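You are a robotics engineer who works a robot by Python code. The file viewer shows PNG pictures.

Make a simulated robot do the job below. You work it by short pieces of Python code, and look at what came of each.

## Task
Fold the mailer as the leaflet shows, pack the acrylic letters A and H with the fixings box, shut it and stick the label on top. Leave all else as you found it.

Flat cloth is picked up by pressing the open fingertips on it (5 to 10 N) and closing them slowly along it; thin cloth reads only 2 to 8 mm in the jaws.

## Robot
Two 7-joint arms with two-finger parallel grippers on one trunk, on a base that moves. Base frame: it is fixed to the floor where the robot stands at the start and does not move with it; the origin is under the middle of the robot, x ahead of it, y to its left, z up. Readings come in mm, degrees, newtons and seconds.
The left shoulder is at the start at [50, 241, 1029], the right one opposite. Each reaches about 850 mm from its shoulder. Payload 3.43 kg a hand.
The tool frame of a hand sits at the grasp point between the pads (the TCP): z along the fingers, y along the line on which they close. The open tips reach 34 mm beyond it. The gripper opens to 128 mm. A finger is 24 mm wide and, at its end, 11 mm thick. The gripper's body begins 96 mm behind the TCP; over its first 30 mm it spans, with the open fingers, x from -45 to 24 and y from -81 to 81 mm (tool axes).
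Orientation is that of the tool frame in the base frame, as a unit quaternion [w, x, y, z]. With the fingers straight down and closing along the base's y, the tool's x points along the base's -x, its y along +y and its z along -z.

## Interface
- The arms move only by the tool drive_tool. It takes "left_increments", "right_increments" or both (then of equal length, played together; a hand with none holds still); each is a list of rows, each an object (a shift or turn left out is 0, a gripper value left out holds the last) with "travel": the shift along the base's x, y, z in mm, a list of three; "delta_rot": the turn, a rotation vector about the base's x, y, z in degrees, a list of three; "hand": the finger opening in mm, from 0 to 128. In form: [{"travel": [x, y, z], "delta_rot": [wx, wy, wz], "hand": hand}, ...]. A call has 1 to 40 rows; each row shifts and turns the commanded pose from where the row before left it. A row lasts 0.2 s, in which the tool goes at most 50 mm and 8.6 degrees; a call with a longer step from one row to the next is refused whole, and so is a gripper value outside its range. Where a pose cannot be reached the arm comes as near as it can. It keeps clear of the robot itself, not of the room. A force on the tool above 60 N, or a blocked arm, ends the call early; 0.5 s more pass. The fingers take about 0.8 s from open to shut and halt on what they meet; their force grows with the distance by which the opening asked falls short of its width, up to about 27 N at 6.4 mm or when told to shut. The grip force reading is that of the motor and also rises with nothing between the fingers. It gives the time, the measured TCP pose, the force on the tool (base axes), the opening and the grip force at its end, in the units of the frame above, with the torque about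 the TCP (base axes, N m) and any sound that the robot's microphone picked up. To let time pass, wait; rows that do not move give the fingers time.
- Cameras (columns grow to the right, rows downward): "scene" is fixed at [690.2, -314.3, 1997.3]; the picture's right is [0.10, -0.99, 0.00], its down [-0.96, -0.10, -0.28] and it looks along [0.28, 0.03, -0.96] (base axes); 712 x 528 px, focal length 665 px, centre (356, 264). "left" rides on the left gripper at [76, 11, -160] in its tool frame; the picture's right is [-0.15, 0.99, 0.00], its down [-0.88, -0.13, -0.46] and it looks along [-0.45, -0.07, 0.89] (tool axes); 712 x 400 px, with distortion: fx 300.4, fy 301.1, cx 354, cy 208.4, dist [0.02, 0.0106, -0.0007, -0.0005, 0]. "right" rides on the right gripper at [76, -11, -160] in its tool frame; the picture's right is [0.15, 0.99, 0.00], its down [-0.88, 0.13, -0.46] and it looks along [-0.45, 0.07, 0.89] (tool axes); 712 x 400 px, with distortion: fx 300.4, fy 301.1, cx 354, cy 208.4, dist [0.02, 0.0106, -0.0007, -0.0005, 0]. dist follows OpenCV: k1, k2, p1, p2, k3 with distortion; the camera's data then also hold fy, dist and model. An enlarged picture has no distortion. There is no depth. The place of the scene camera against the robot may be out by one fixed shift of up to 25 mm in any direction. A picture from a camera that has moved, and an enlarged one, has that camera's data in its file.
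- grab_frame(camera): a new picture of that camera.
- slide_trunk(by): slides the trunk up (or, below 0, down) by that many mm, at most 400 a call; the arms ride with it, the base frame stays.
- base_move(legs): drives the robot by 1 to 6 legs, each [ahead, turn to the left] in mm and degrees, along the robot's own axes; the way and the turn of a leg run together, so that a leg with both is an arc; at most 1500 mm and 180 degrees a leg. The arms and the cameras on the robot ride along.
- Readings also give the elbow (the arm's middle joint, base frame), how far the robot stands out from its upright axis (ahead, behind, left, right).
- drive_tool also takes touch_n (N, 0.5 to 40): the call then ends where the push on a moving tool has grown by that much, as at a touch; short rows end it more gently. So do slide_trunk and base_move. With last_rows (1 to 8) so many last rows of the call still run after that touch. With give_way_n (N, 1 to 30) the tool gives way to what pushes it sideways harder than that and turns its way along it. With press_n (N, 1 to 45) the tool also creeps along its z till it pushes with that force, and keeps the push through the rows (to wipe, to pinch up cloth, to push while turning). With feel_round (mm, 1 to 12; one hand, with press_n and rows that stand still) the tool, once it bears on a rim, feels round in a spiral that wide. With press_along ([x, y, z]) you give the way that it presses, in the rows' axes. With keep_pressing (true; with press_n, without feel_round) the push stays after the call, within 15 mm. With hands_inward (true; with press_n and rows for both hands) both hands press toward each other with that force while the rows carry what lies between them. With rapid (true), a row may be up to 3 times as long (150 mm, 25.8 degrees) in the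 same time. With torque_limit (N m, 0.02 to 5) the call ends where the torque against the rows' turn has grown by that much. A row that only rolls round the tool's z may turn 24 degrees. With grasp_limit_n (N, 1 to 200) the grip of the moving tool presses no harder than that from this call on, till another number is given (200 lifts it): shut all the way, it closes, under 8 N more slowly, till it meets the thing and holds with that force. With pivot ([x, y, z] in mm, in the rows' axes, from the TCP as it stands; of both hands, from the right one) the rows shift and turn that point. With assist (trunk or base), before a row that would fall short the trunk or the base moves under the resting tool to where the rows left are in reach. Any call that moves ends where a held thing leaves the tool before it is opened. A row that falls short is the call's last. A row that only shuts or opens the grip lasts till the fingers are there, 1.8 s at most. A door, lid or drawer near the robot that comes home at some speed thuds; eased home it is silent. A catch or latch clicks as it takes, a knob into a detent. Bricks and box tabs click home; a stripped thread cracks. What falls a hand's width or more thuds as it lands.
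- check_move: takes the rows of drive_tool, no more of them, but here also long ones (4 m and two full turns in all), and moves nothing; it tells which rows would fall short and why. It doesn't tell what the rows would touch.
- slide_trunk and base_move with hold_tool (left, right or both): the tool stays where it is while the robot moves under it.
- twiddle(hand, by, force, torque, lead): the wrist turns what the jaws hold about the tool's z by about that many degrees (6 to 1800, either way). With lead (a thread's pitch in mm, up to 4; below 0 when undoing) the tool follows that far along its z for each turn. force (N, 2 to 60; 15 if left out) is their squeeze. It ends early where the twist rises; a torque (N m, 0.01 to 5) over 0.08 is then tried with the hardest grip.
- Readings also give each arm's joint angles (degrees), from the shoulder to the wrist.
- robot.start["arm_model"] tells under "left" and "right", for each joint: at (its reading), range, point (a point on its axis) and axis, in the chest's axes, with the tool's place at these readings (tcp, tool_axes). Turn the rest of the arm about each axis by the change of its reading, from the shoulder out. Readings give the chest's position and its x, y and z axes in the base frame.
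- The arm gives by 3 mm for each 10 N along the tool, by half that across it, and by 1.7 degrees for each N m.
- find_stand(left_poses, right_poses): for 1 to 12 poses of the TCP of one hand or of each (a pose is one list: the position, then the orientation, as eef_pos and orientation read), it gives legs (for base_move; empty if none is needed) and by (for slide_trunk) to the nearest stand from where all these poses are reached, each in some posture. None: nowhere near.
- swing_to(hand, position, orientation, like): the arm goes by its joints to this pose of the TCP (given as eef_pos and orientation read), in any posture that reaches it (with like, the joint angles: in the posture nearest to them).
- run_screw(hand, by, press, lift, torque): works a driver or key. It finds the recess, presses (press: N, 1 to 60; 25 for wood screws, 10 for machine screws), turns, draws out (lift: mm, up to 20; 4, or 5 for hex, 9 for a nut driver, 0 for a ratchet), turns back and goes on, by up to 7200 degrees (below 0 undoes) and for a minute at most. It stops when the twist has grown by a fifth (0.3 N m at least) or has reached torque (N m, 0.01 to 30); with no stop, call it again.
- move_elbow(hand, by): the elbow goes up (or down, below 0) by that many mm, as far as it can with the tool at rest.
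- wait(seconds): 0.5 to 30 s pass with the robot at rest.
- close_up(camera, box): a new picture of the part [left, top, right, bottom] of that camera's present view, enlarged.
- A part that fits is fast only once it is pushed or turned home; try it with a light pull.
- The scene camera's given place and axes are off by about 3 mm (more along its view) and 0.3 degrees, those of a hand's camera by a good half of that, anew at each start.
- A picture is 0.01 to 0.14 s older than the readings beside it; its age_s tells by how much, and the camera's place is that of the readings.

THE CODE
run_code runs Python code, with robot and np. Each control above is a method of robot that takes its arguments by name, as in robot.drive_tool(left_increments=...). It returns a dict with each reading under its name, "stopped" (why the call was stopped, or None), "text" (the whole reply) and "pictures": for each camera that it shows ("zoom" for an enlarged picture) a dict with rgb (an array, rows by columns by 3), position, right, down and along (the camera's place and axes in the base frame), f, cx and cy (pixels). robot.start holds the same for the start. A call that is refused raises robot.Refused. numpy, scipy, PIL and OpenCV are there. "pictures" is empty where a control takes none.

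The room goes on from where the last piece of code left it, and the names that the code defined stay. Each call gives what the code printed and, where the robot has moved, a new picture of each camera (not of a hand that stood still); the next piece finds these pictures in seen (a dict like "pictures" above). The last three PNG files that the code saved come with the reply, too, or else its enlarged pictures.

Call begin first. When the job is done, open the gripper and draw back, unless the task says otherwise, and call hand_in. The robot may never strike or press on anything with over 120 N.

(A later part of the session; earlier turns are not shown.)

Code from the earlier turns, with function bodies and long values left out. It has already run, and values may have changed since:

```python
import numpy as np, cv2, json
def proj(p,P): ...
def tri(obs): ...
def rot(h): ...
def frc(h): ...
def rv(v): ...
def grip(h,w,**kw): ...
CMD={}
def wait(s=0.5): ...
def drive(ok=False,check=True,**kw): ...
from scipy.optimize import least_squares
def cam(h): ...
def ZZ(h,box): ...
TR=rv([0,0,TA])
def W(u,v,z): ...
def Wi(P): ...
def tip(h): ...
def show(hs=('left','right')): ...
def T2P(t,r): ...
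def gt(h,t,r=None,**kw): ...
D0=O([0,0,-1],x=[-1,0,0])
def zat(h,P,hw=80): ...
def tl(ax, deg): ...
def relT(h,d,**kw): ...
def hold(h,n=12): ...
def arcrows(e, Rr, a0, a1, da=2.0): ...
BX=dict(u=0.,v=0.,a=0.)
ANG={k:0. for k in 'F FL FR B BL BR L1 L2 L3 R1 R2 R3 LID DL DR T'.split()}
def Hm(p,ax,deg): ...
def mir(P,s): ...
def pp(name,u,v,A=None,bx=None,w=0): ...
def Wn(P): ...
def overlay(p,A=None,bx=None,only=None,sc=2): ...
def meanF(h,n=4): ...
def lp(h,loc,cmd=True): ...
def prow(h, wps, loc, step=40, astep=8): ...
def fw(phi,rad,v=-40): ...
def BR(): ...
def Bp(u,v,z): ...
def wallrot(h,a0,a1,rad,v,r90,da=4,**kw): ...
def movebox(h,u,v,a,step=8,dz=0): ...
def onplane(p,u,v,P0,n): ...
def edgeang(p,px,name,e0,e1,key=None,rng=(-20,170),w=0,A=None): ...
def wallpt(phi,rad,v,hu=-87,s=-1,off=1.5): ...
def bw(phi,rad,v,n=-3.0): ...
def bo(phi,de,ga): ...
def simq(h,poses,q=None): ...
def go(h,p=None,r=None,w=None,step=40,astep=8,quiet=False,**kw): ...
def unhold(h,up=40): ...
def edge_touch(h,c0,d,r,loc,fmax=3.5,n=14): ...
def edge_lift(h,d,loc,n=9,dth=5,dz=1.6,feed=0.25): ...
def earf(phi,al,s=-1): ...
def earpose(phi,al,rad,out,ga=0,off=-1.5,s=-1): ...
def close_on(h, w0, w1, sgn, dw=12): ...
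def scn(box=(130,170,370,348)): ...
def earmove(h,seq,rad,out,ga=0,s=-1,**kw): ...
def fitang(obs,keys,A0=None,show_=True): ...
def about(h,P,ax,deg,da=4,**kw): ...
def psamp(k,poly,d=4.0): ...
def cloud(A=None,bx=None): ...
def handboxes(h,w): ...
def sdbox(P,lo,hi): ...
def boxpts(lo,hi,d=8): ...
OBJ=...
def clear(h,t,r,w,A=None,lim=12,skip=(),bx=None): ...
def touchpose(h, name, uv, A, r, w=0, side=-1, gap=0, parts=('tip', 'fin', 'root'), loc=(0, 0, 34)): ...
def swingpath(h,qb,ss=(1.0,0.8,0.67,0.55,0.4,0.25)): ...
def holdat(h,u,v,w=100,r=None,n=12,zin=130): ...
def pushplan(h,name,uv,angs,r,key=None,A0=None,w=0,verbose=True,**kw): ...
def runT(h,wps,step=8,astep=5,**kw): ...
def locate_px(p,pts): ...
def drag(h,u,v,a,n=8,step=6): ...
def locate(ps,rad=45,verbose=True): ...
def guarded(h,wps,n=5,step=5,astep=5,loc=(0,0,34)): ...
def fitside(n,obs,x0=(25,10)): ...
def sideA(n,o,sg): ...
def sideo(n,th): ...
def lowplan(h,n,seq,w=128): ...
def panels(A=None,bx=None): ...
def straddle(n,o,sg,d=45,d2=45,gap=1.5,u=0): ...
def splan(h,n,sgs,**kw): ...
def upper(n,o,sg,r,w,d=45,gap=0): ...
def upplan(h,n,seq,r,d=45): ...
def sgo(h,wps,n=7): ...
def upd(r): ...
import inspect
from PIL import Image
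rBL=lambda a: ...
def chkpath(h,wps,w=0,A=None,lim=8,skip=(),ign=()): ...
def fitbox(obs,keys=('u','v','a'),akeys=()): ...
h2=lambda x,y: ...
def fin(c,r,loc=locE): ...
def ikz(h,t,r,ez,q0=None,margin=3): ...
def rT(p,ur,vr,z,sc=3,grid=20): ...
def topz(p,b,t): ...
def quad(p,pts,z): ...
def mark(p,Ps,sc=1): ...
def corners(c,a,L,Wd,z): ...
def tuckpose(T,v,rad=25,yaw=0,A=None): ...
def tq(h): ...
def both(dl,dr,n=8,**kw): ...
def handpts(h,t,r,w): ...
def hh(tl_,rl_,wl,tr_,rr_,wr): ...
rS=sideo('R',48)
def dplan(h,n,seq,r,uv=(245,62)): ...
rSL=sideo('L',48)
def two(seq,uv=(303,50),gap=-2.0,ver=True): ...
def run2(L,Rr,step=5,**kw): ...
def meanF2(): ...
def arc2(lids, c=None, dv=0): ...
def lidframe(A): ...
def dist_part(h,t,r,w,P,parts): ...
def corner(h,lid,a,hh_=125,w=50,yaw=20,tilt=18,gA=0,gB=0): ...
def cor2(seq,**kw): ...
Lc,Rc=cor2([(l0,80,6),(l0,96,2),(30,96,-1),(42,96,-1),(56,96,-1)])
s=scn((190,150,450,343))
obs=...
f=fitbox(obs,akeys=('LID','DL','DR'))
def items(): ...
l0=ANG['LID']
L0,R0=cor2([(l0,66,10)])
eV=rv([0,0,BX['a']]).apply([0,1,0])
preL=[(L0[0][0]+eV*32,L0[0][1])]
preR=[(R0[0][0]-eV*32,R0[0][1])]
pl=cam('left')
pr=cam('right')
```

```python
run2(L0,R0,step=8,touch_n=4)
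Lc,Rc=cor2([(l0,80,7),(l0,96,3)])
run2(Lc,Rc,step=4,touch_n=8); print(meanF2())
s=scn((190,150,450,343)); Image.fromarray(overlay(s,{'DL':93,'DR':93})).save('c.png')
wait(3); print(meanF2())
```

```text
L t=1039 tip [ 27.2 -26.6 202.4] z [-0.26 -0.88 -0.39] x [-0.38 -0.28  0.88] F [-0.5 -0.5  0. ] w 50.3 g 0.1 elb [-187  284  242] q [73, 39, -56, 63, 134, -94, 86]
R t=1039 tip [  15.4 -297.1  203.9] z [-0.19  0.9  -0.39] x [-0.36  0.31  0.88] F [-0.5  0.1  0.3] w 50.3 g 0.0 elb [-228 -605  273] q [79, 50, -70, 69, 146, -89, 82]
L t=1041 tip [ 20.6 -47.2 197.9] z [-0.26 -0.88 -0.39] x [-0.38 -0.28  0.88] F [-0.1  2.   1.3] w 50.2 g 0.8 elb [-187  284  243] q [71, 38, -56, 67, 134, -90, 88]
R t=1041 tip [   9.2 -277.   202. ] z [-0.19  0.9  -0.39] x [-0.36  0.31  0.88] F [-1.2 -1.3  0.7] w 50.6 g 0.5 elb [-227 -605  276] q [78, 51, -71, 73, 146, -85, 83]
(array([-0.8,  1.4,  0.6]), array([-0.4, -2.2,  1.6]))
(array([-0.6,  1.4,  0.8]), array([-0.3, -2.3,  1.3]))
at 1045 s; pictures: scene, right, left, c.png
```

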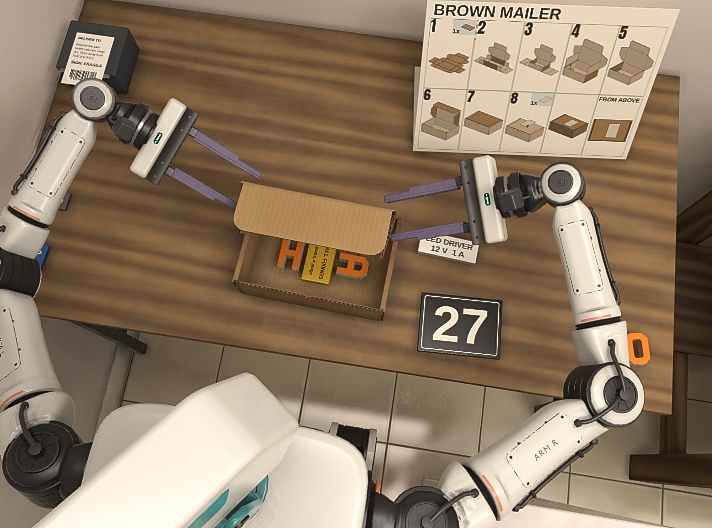

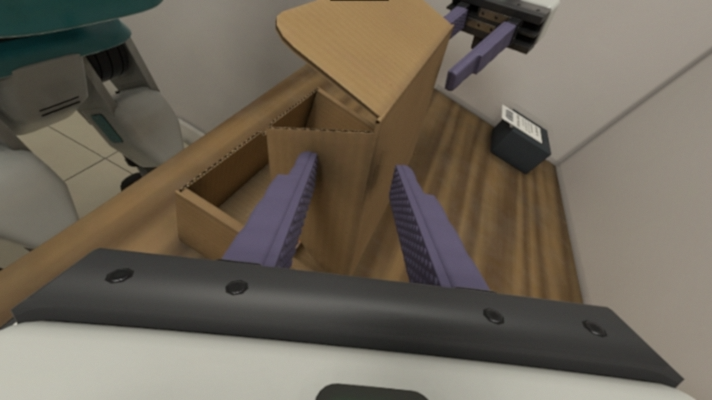

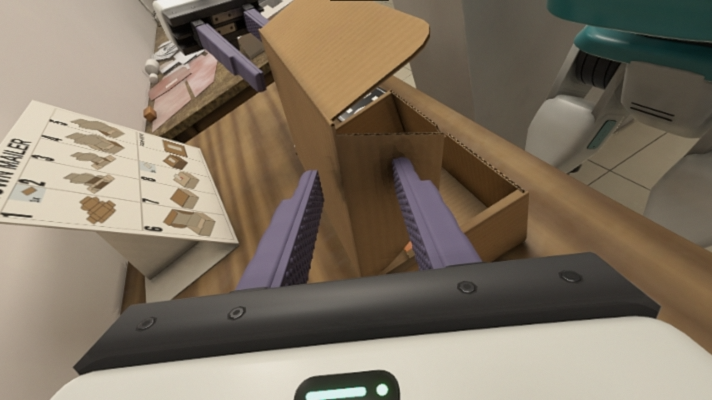

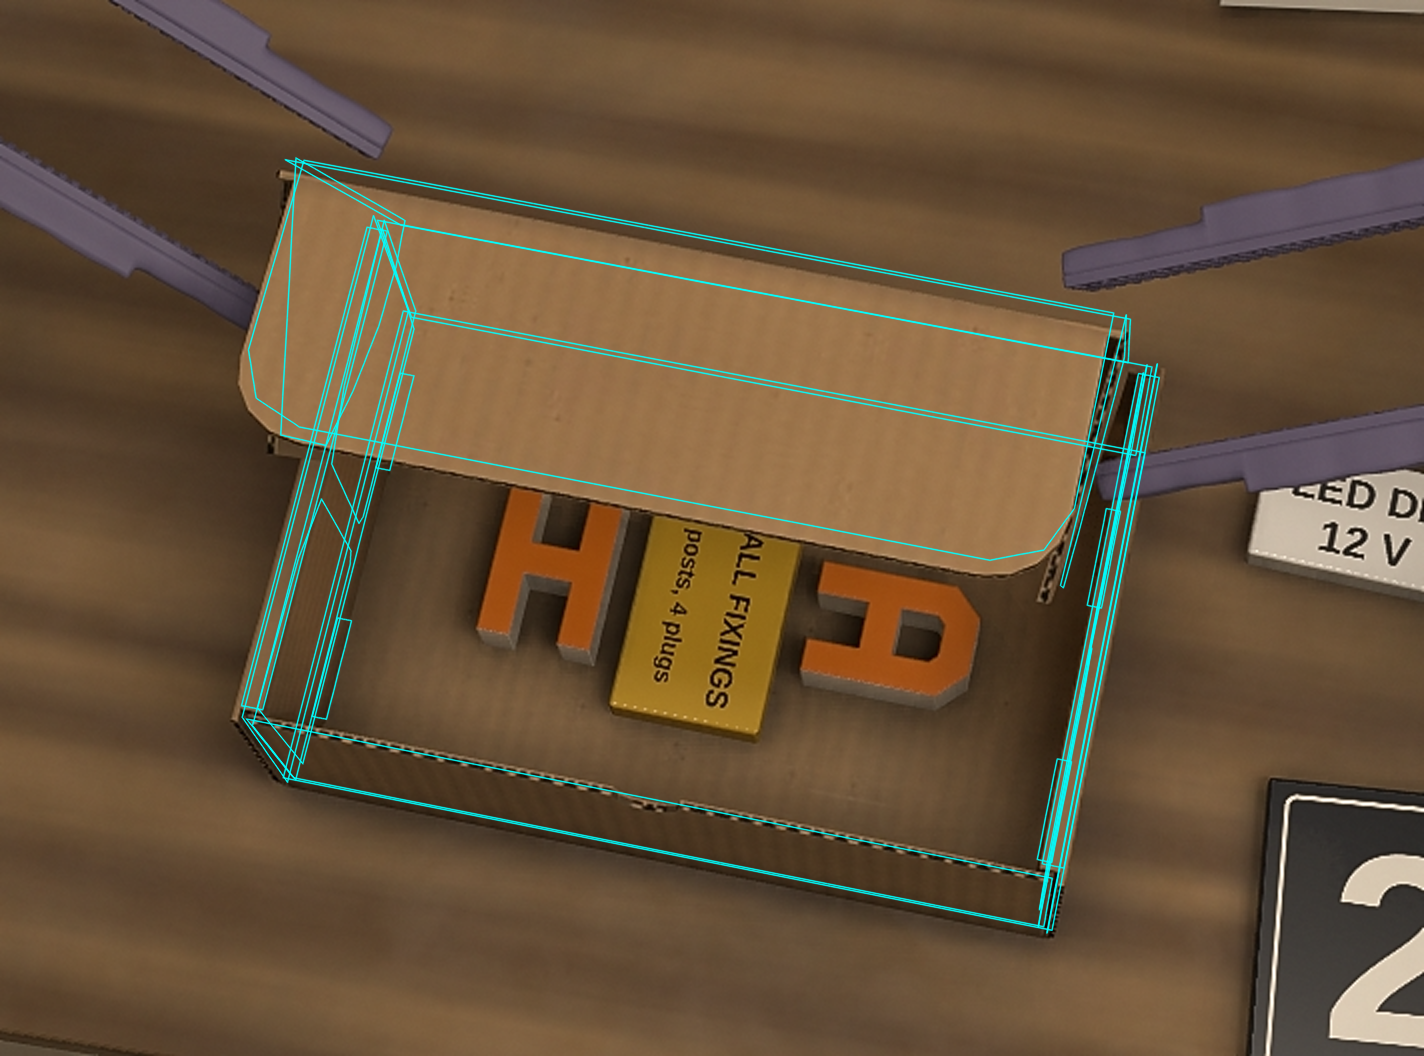

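```python
BX['v']-=1.0
Lc,Rc=cor2([(20,96,0),(26,96,-1),(32,96,-1),(38,96,-1)])
run2(Lc,Rc,step=5,touch_n=8); print(meanF2())
Lc,Rc=cor2([(44,95,-1),(50,94,-1),(56,93,-1)])
run2(Lc,Rc,step=5,touch_n=8); print(meanF2())
s=scn((190,170,450,363)); Image.fromarray(overlay(s,{'DL':91,'DR':91,'LID':56})).save('c.png')
pl=cam('left'); Image.fromarray(overlay(pl,{'DL':91,'DR':91,'LID':56})).save('a.png')
```

```text
L t=1048 tip [-22.5 -45.9 170.8] z [-0.1  -0.89 -0.44] x [-0.68 -0.27  0.69] F [0.1 2.1 1.4] w 50.3 g 1.1 elb [-247  343  219] q [62, 52, -54, 93, 130, -73, 76]
R t=1048 tip [ -32.2 -273.7  172.8] z [-0.03  0.89 -0.45] x [-0.65  0.32  0.69] F [-0.4 -0.4  0.2] w 50.6 g 0.3 elb [-291 -651  268] q [73, 65, -70, 97, 142, -67, 69]
(array([0.3, 1.9, 1.3]), array([-0.4, -1.2, -0.1]))
L t=1051 tip [-42.6 -43.4 137.3] z [ 0.04 -0.9  -0.44] x [-0.86 -0.26  0.45] F [0.1 0.8 1.4] w 50.6 g 0.5 elb [-297  369  210] q [50, 61, -49, 107, 126, -60, 60]
R t=1051 tip [ -54.3 -274.8  138.5] z [ 0.11  0.89 -0.45] x [-0.83  0.33  0.45] F [ 0.1 -1.   0.7] w 50.3 g 0.7 elb [-341 -672  266] q [64, 74, -68, 111, 139, -52, 52]
(array([0. , 1.1, 2.1]), array([-0.2, -1.4, -0.2]))
at 1052 s; pictures: scene, right, left, c.png, a.png
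```

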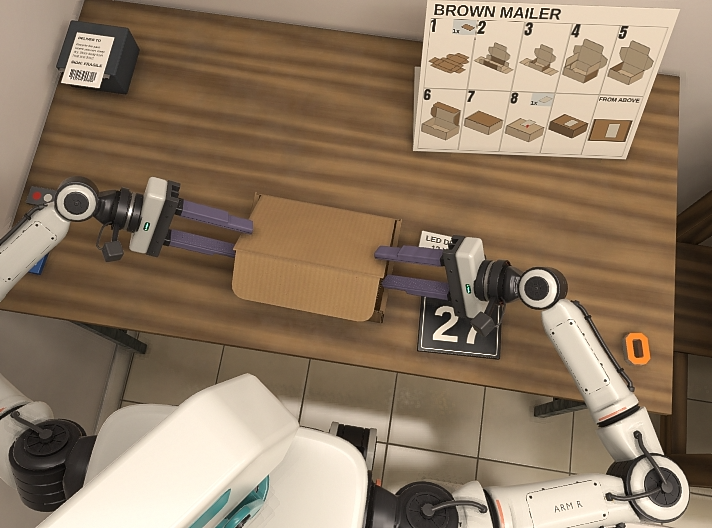

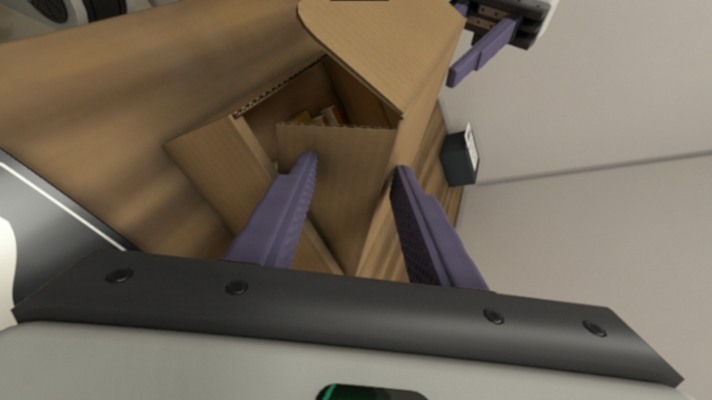

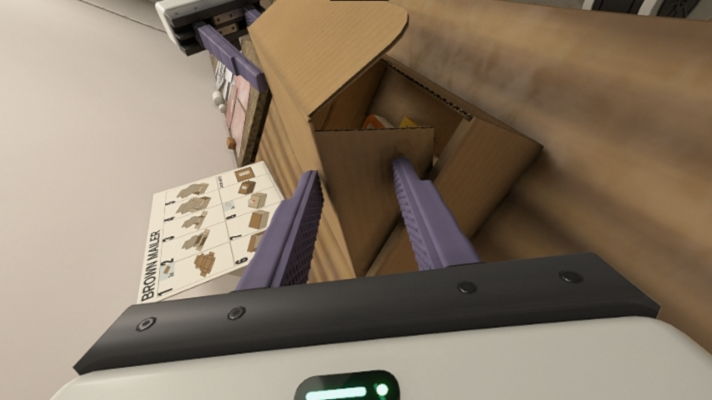

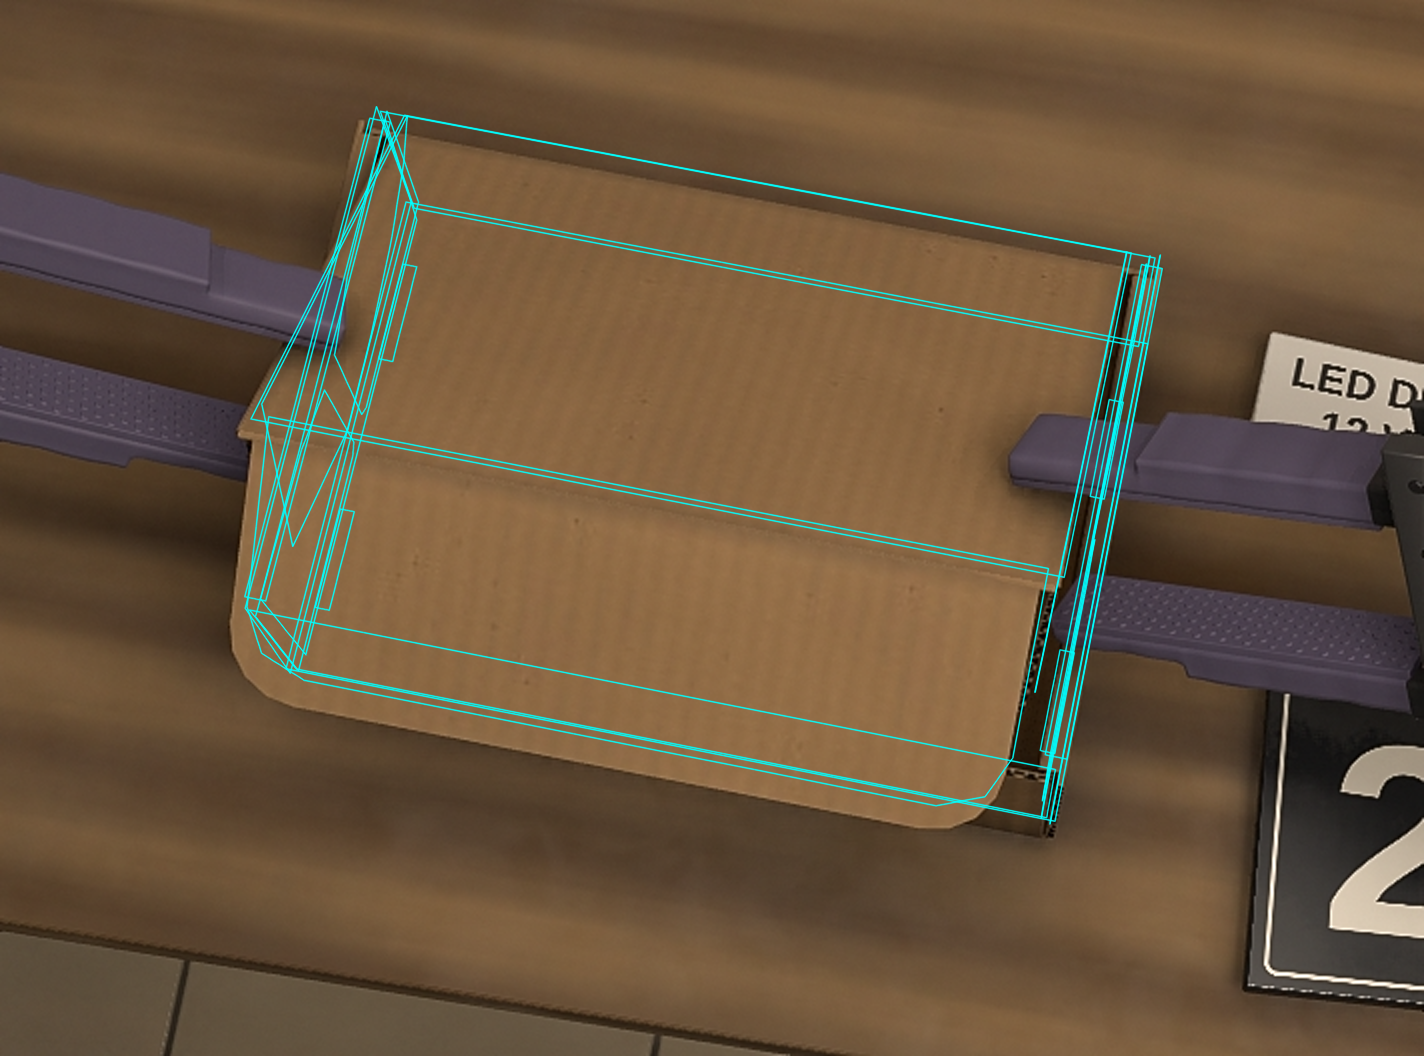

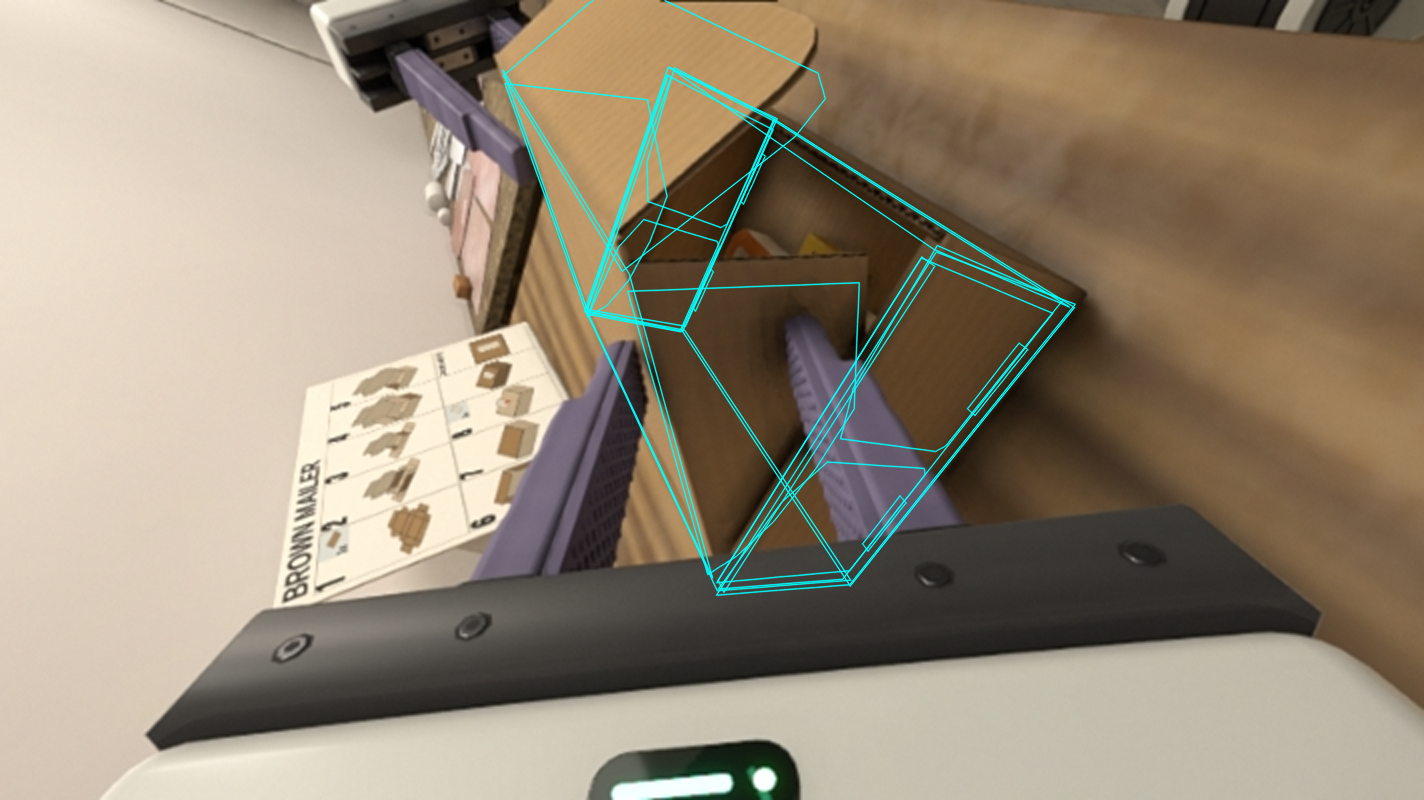

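```python
pr=cam('right')
def fitg(obs,keys,akeys,extra=False):
    def f(x):
        bx={**BX,**dict(zip(keys,x))}; A=dict(zip(akeys,x[len(keys):]))
        return np.concatenate([proj(p,Wn(pp(n,u,v,A,bx,w=w)))[0]-np.array(px) for p,px,n,u,v,w in obs])
    s_=least_squares(f,[BX[k] for k in keys]+[ANG[k] for k in akeys]); print(dict(zip(keys+akeys,np.round(s_.x,2).tolist())),'\n',s_.fun.reshape(-1,2).round(1).tolist()); return dict(zip(keys+akeys,s_.x.tolist()))
ANG.update(LID=54,DL=91,DR=91)
obs=[(pl,h2(618,232),'LID',344,124,-3),(pl,h2(867,256),'DL',310,202,-3),(pl,h2(946,238),'L1',-88,222,-3),(pl,h2(1086,293),'L1',-88,134,-3),
     (pr,(401,113),'LID',344,-124,-3),(pr,(276,124),'DR',310,-202,-3),(pr,(229,116),'R1',-88,-222,-3),(pr,(164,144),'R1',-88,-134,-3),
     (s,h2(360,122),'L1',88,222,-3),(s,h2(1160,272),'R1',88,-222,-3),(s,h2(1053,837),'R1',-88,-134,-3),(s,h2(238,434),'LID',344,124,-3),(s,h2(1060,587),'LID',344,-124,-3),(s,h2(297,708),'T',425,98,-3),(s,h2(930,828),'T',425,-98,-3)]
f=fitg(obs,('u','v','a'),('LID','T','DL','DR'))
BX.update({k:f[k] for k in 'uva'}); ANG.update({k:f[k] for k in ('LID','T','DL','DR')}); items()
Image.fromarray(overlay(pr)).save('a.png')
```

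```text
{'u': -29.79, 'v': -160.67, 'a': -2.13, 'LID': 55.63, 'T': 69.73, 'DL': 94.92, 'DR': 97.86} 
 [[4.1, 11.1], [-0.6, 0.9], [6.1, -3.0], [5.4, -1.8], [-5.9, 12.0], [0.7, 1.2], [-4.1, -0.8], [-7.3, 0.8], [-1.8, 1.8], [0.1, 1.1], [-0.4, 3.6], [-0.4, -1.0], [0.7, 0.7], [-2.0, -1.7], [-0.7, -0.1]]
at 1052 s; pictures: a.png
```

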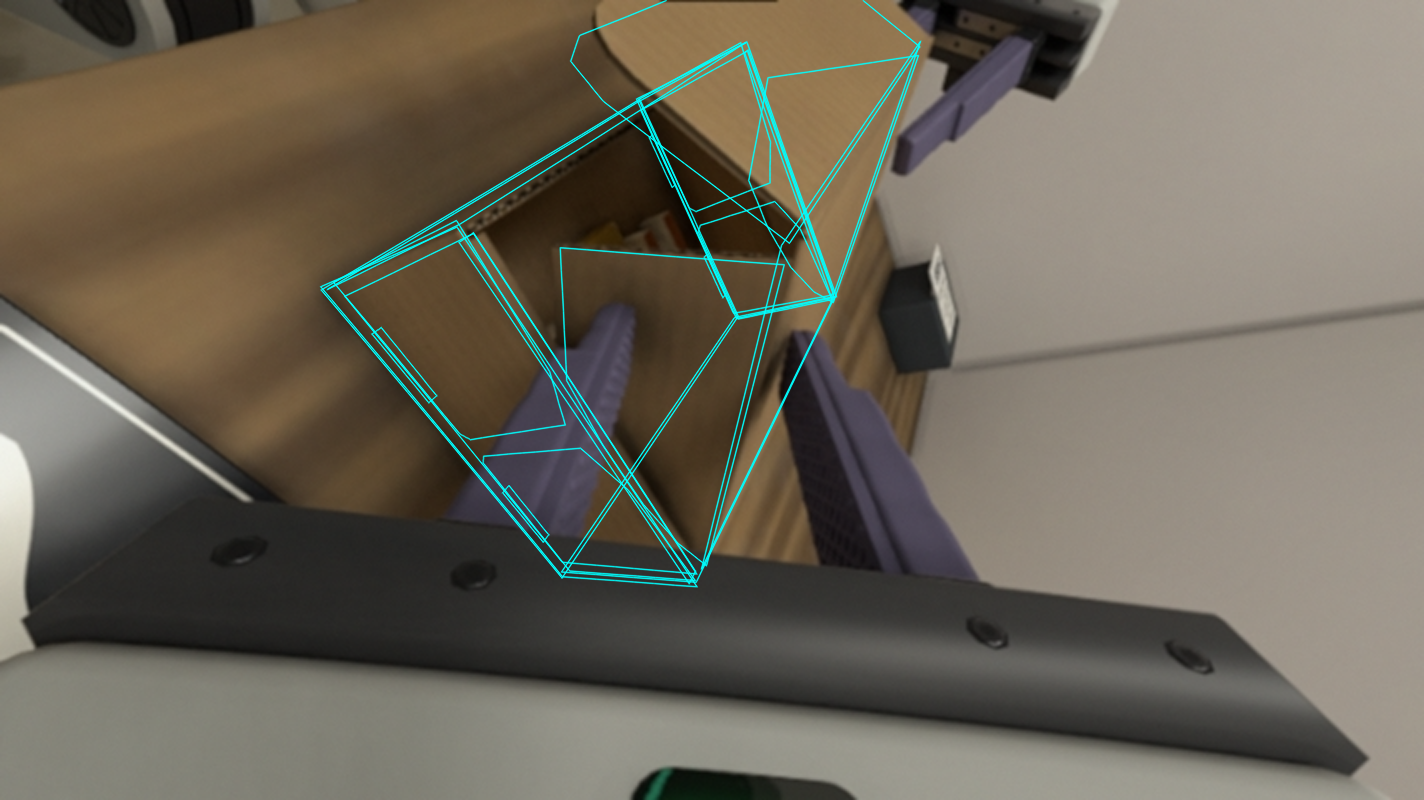

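```python
def bl(P): return rv([0,0,-BX['a']]).apply(Wi(P)-[BX['u'],BX['v'],0])
for nm,o in (('lidL',[(pl,*h2(618,232)),(s,*h2(238,434))]),('lidR',[(pr,401,113),(s,*h2(1060,587))]),('FRtop',[(pr,229,116),(s,*h2(1058,781))]),('FRbot',[(pr,164,144),(s,*h2(1053,837))]),('FLtop',[(pl,*h2(946,238)),(pr,*h2(648,112))])):
    P,e=tri(o); print(nm,bl(P),e)
print('model lid',pp('LID',344,124,w=-3)-[BX['u'],BX['v'],0])
zl=zat('left',W(*Bp(-60,120,130)),hw=140); zr=zat('right',W(*Bp(-60,-120,130)),hw=140)
Image.fromarray(np.vstack([overlay(zl),overlay(zr)])).save('a.png')
```

```text
lidL [-52.7 122.3 187.8] [1.5, 1.5]
lidR [ -52.5 -123.2  189.1] [1.9, 1.9]
FRtop [ -85.9 -133.6   87.2] [0.6, 0.6]
FRbot [ -86.8 -135.2    7. ] [0.4, 0.4]
FLtop [-79.4  85.9  31.9] [0.7, 0.7]
model lid [-44.9 125.8 183.9]
at 1052 s; pictures: a.png
```

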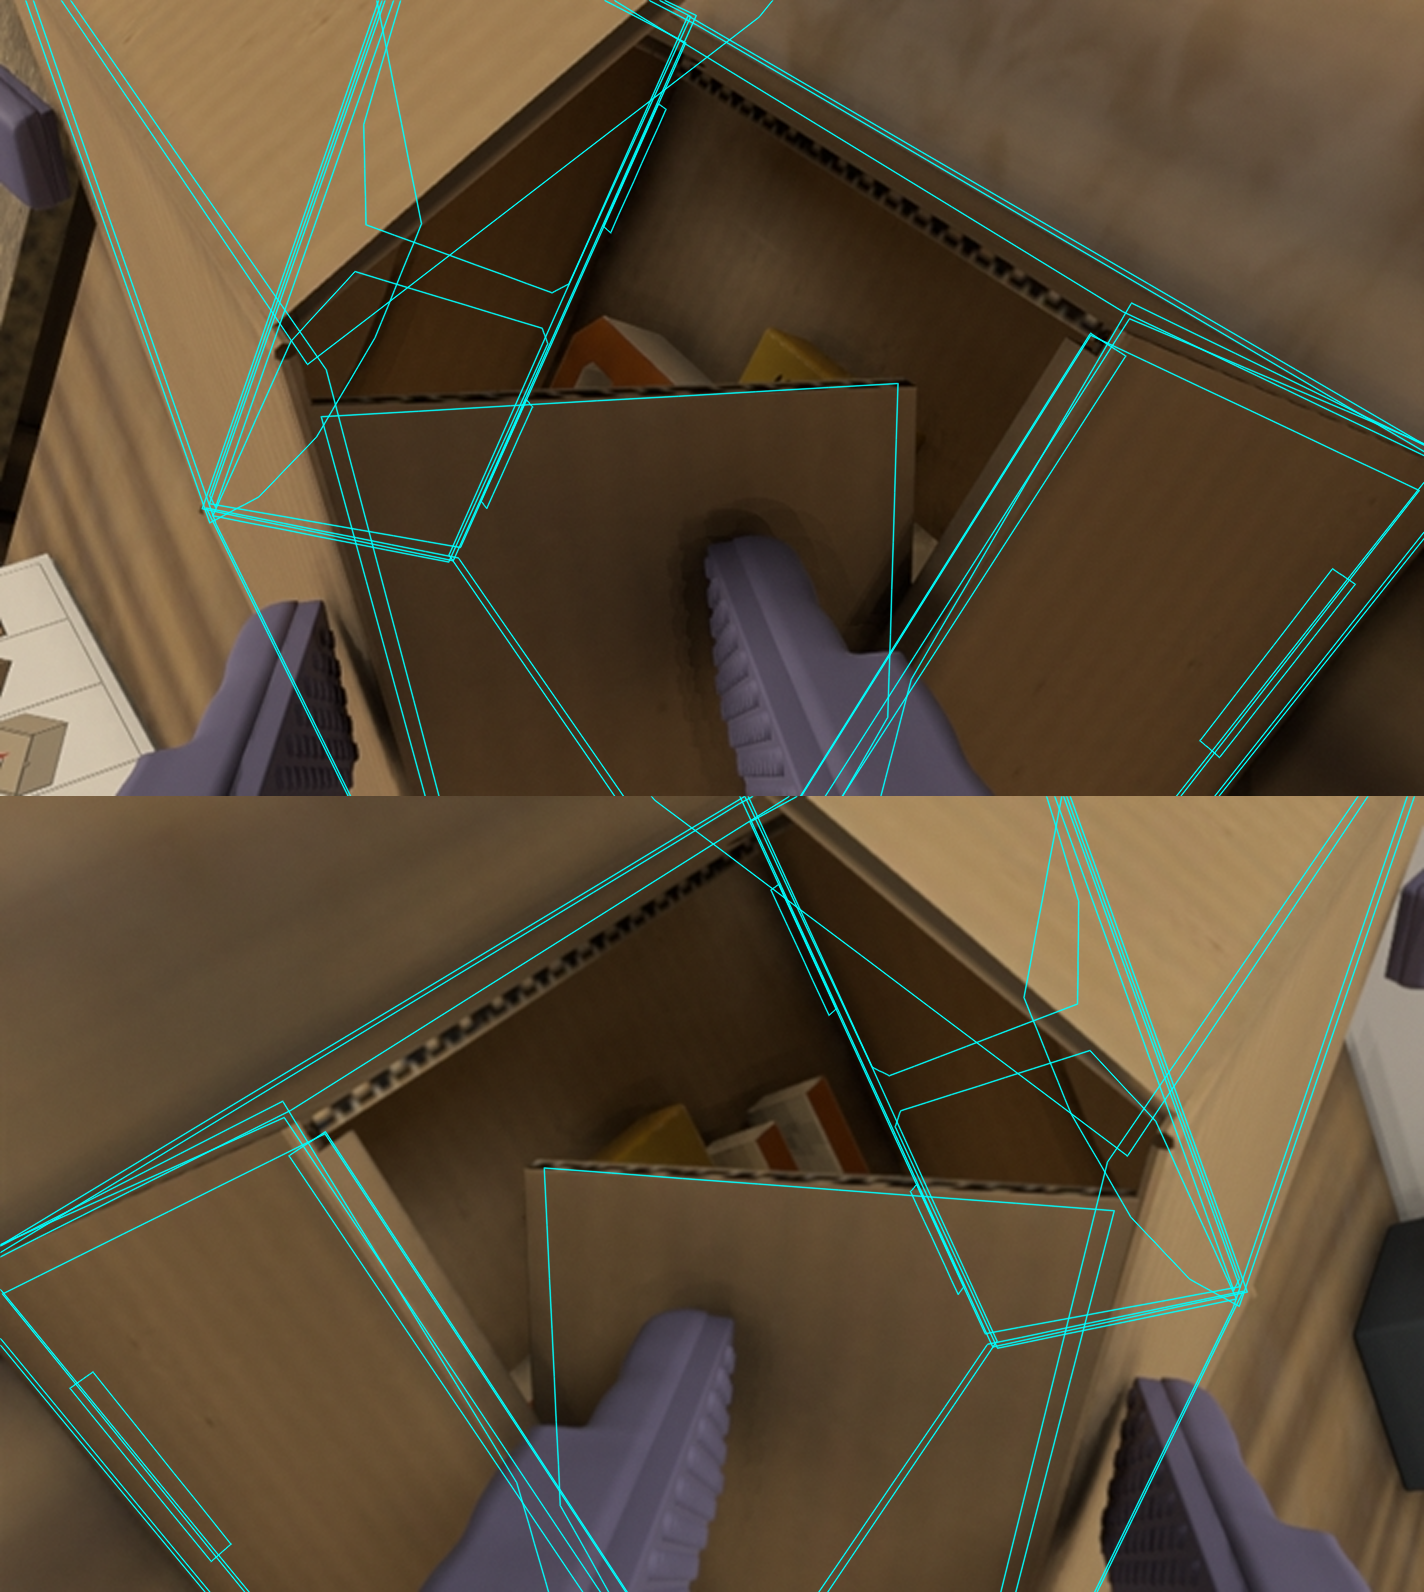

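```python
src=inspect.getsource(panels)
src=src.replace("ML@Hm([344,0,z],[0,-1,0],A['T'])","ML@TX@Hm([344,0,z],[0,-1,0],A['T'])").replace("[(175,-123),(344,-123),(344,123),(175,123)]","[(175,-123),(347,-123),(347,123),(175,123)]").replace("ML=MB@Hm([175,0,z]","ML=MB@TH@Hm([175,0,z]")
TX=np.eye(4); TX[0,3]=2.5; TH=np.eye(4); TH[0,3]=1.0
exec(src)
BX.update(u=-28.0); ANG.update(LID=54.5,DL=91,DR=92,T=69.5,B=89.8,F=89); items()
eV=rv([0,0,BX['a']]).apply([0,1,0])
tl0=Wi(CMD['left'][0]+34*CMD['left'][1].as_matrix()[:,2]); rl0=CMD['left'][1]
rSL=sideo('L',48)
def lidpress(h,lid,hh_,v,r,gap=0): return touchpose(h,'LID',(175+hh_,v),{'LID':lid},r,0,gap=gap)
tp=lidpress('left',54.5,135,88,rSL,gap=14)
wp=[(tl0+eV*40+[0,0,6],rl0,50),(tl0+eV*40+[0,0,6],rl0,0),(tp+eV*70+[0,0,10],rSL),(tp,rSL)]
chkpath('left',wp,w=50)
print(hh(tp,rSL,0,Wi(tip('right')),rot('right'),50))
```

```text
[-43.  -4. 145.] [ 49  65 -47 105 131 -64  56] err 0.0 elb [-313.  380.  223.] {'LID/tip-': 1.1, 'DL/tip-': 3.7}
[-43.  -4. 145.] [ 49  65 -47 105 131 -64  56] err 0.0 elb [-313.  380.  223.] {}
[-28.  -3. 198.] [ 69  54 -48  99 118 -85  43] err 0.0 elb [-247.  348.  250.] {}
[-30. -73. 188.] [ 70  47 -52 102 112 -79  51] err 0.0 elb [-217.  320.  242.] {}
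elbow v range 320.0 380.0
(181.6, 'tip+')
at 1052 s; pictures: none, as the robot has not moved
```

```python
runT('left',[wp[0][:2]],step=6); grip('left',0)
runT('left',wp[2:],step=20,astep=8)
guarded('left',[(lidpress('left',54.5,135,88,rSL,gap=-1.5),rSL)],n=5,step=3); print(meanF('left'))
tr0=Wi(CMD['right'][0]+34*CMD['right'][1].as_matrix()[:,2]); rr0=CMD['right'][1]
runT('right',[(tr0-eV*40+[0,0,6],rr0)],step=6); print(meanF('left'))
grip('right',0)
s=scn((190,170,450,363)); Image.fromarray(overlay(s)).save('c.png')
pl=cam('left'); Image.fromarray(overlay(pl)).save('a.png')
```

```text
L t=1054 tip [-42.2  -4.1 142.1] z [ 0.04 -0.9  -0.44] x [-0.86 -0.26  0.45] F [-0.5 -0.3 -0.6] w 50.1 g 0.0 elb [-315  381  220] q [48, 65, -46, 104, 131, -64, 55]
L t=1055 tip [-42.3  -4.1 142.2] z [ 0.04 -0.9  -0.44] x [-0.86 -0.26  0.45] F [0.5 0.3 0.2] w 0.0 g 21.2 elb [-315  381  220] q [48, 65, -46, 104, 131, -64, 55]
L t=1057 tip [-28.9 -70.7 189.8] z [-0.02 -0.74 -0.67] x [-1.    0.03 -0.  ] F [ 0.3  0.2 -0.1] w 0.0 g 21.3 elb [-218  320  240] q [69, 47, -50, 102, 112, -79, 50]
L t=1059 tip [-37.  -72.1 173.9] z [-0.02 -0.75 -0.67] x [-1.    0.03 -0.01] F [ 0.1 -0.2  1.7] w 0.0 g 21.4 elb [-226  327  234] q [67, 48, -50, 105, 111, -77, 50]
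[ 0.9 -0.   1.2]
R t=1062 tip [ -55.4 -317.   144.6] z [ 0.11  0.89 -0.45] x [-0.83  0.33  0.45] F [ 0.6  0.7 -0.5] w 50.2 g 0.0 elb [-359 -678  279] q [62, 78, -66, 107, 143, -58, 46]
[ 0.6 -0.3  1. ]
R t=1064 tip [ -55.6 -316.9  144.6] z [ 0.11  0.89 -0.45] x [-0.83  0.33  0.45] F [-0.9 -0.3  0.1] w 0.0 g 20.8 elb [-359 -678  279] q [62, 78, -66, 107, 143, -58, 46]
at 1064 s; pictures: scene, right, left, c.png, a.png
```

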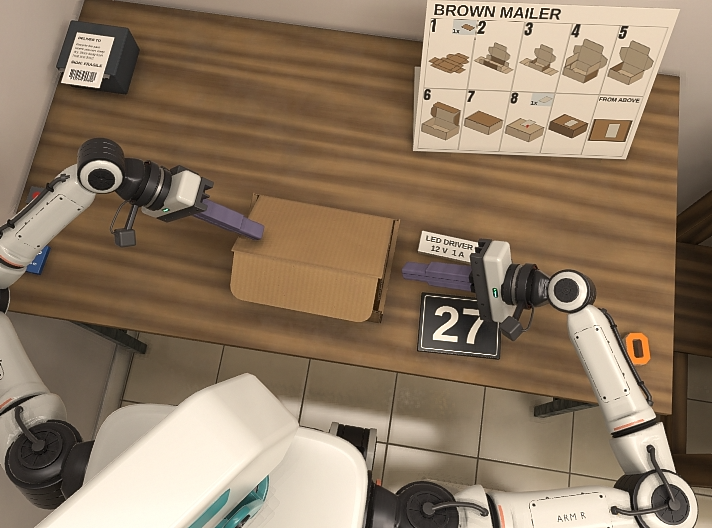

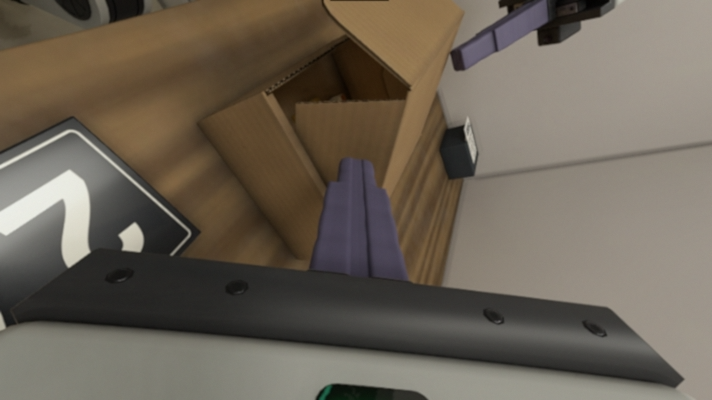

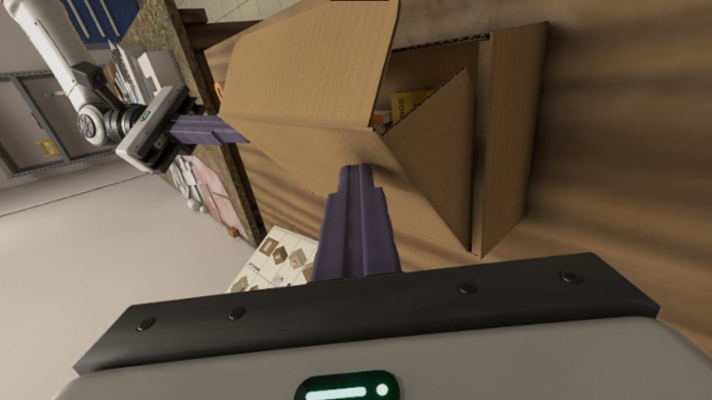

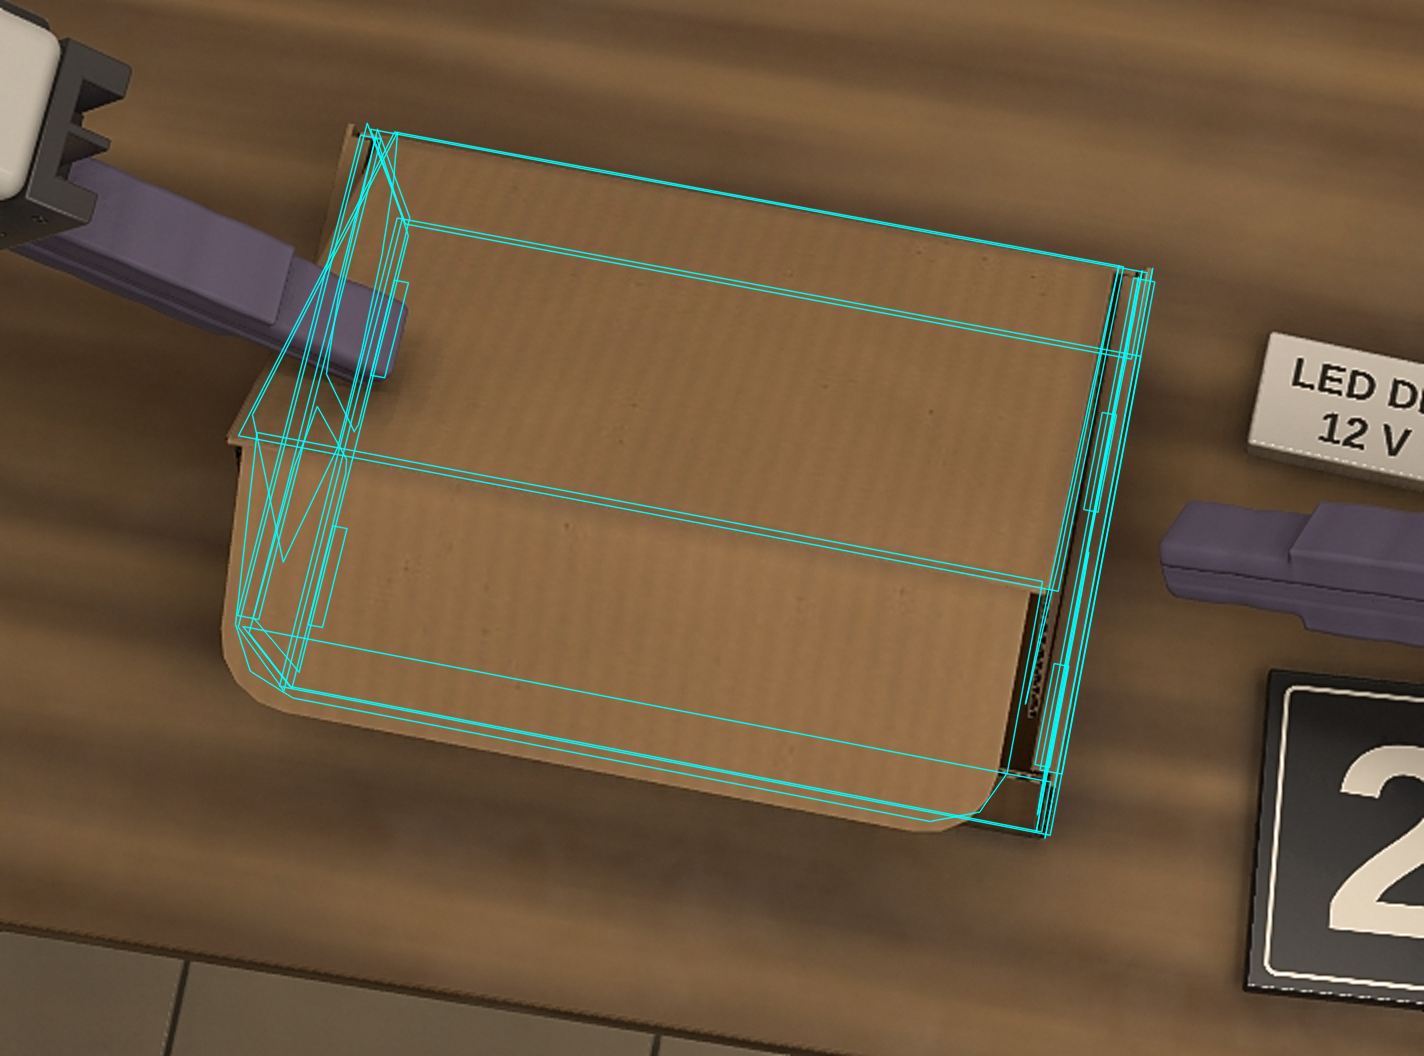

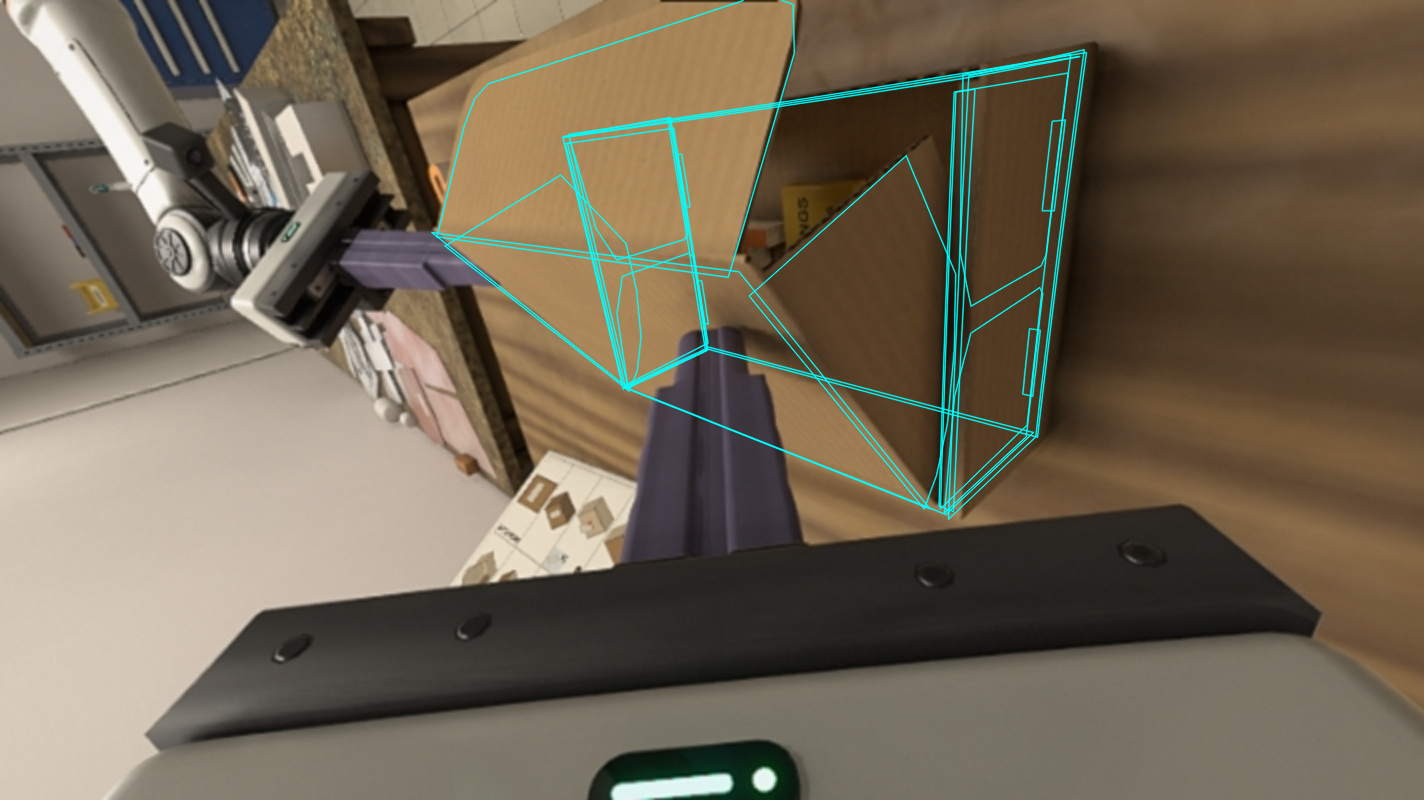

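```python
BX.update(u=-29.3,v=-158.0); items()
rT_=BR()*tl('v',-4)*tl('u',15)*D0
def tuckpush(lid,T,gap=0,r=60,v=-40): return touchpose('right','T',(344+r,v),{'LID':lid,'T':T},rT_,0,gap=gap)
pre=[([-100,-320,190],tl('u',30)*D0),(tuckpush(54.5,69.5,gap=35),rT_),(tuckpush(54.5,69.5,gap=5),rT_)]
seq=[(54.5,T) for T in (72,80,88,95,101,105)]
PT=[(tuckpush(l,T,gap=-1.5),rT_) for l,T in seq]
for (l,T),(t,r) in zip(seq,PT): print(l,T,t-[BX['u'],BX['v'],0],clear('right',t,r,0,{'LID':l,'T':T},lim=8),hh(Wi(tip('left')),rot('left'),0,t,r,0))
chkpath('right',pre,w=0)
runT('right',pre[:2],step=25,astep=8)
guarded('right',pre[2:],n=4,step=6)
guarded('right',PT[:4],n=7,step=4); print(meanF('right'),TR.inv().apply(frc('left')))
pl=cam('left'); Image.fromarray(overlay(pl,{'T':95})).save('a.png')
s=scn((190,170,450,363)); Image.fromarray(overlay(s,{'T':95})).save('c.png')
```

```text
54.5 72 [-106.2  -36.1  158.3] ['T/tip- -0.9'] (128.8, 'body')
54.5 80 [-102.3  -36.2  151.8] ['T/tip- -0.9'] (128.4, 'fin+')
54.5 88 [-96.8 -36.4 145.2] ['T/tip- -1.0'] (125.8, 'fin+')
54.5 95 [-92.7 -36.6 140.9] ['T/tip- -0.7'] (124.2, 'fin+')
54.5 101 [-88.5 -36.7 137.4] ['T/tip- -1.0'] (122.7, 'fin+')
54.5 105 [-84.8 -36.9 135. ] ['T/tip- -1.2'] (121.4, 'fin+')
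[-100. -320.  190.] [ 86  66 -62 115 118 -89  54] err 0.0 elb [-292. -654.  307.] {}
[-157. -193.  190.] [100  37 -70 126 107 -91  94] err 0.0 elb [-180. -549.  361.] {}
[-140. -194.  166.] [ 97  38 -73 125 103 -89  91] err 0.0 elb [-179. -552.  346.] {'T/tip-': 4.5}
elbow v range -677.0 -549.0
R t=1067 tip [-153.  -190.5  189.8] z [ 0.09  0.25 -0.96] x [-1.    0.04 -0.08] F [0.7 0.6 0.6] w 0.0 g 21.2 elb [-177 -547  355] q [97, 36, -69, 126, 104, -92, 95]
R t=1068 tip [-139.2 -191.7  165.4] z [ 0.09  0.25 -0.96] x [-1.    0.04 -0.08] F [-0.5  0.1 -0.2] w 0.0 g 20.9 elb [-177 -547  342] q [94, 37, -72, 126, 100, -90, 92]
R t=1071 tip [-121.2 -192.2  140.8] z [ 0.09  0.25 -0.96] x [-1.    0.04 -0.08] F [-1.7 -0.4  1.3] w 0.0 g 21.2 elb [-181 -551  330] q [91, 37, -74, 124, 96, -88, 89]
[-1.5  0.2  1.3] [-0.2 -0.   0.3]
at 1072 s; pictures: scene, right, a.png, c.png
```

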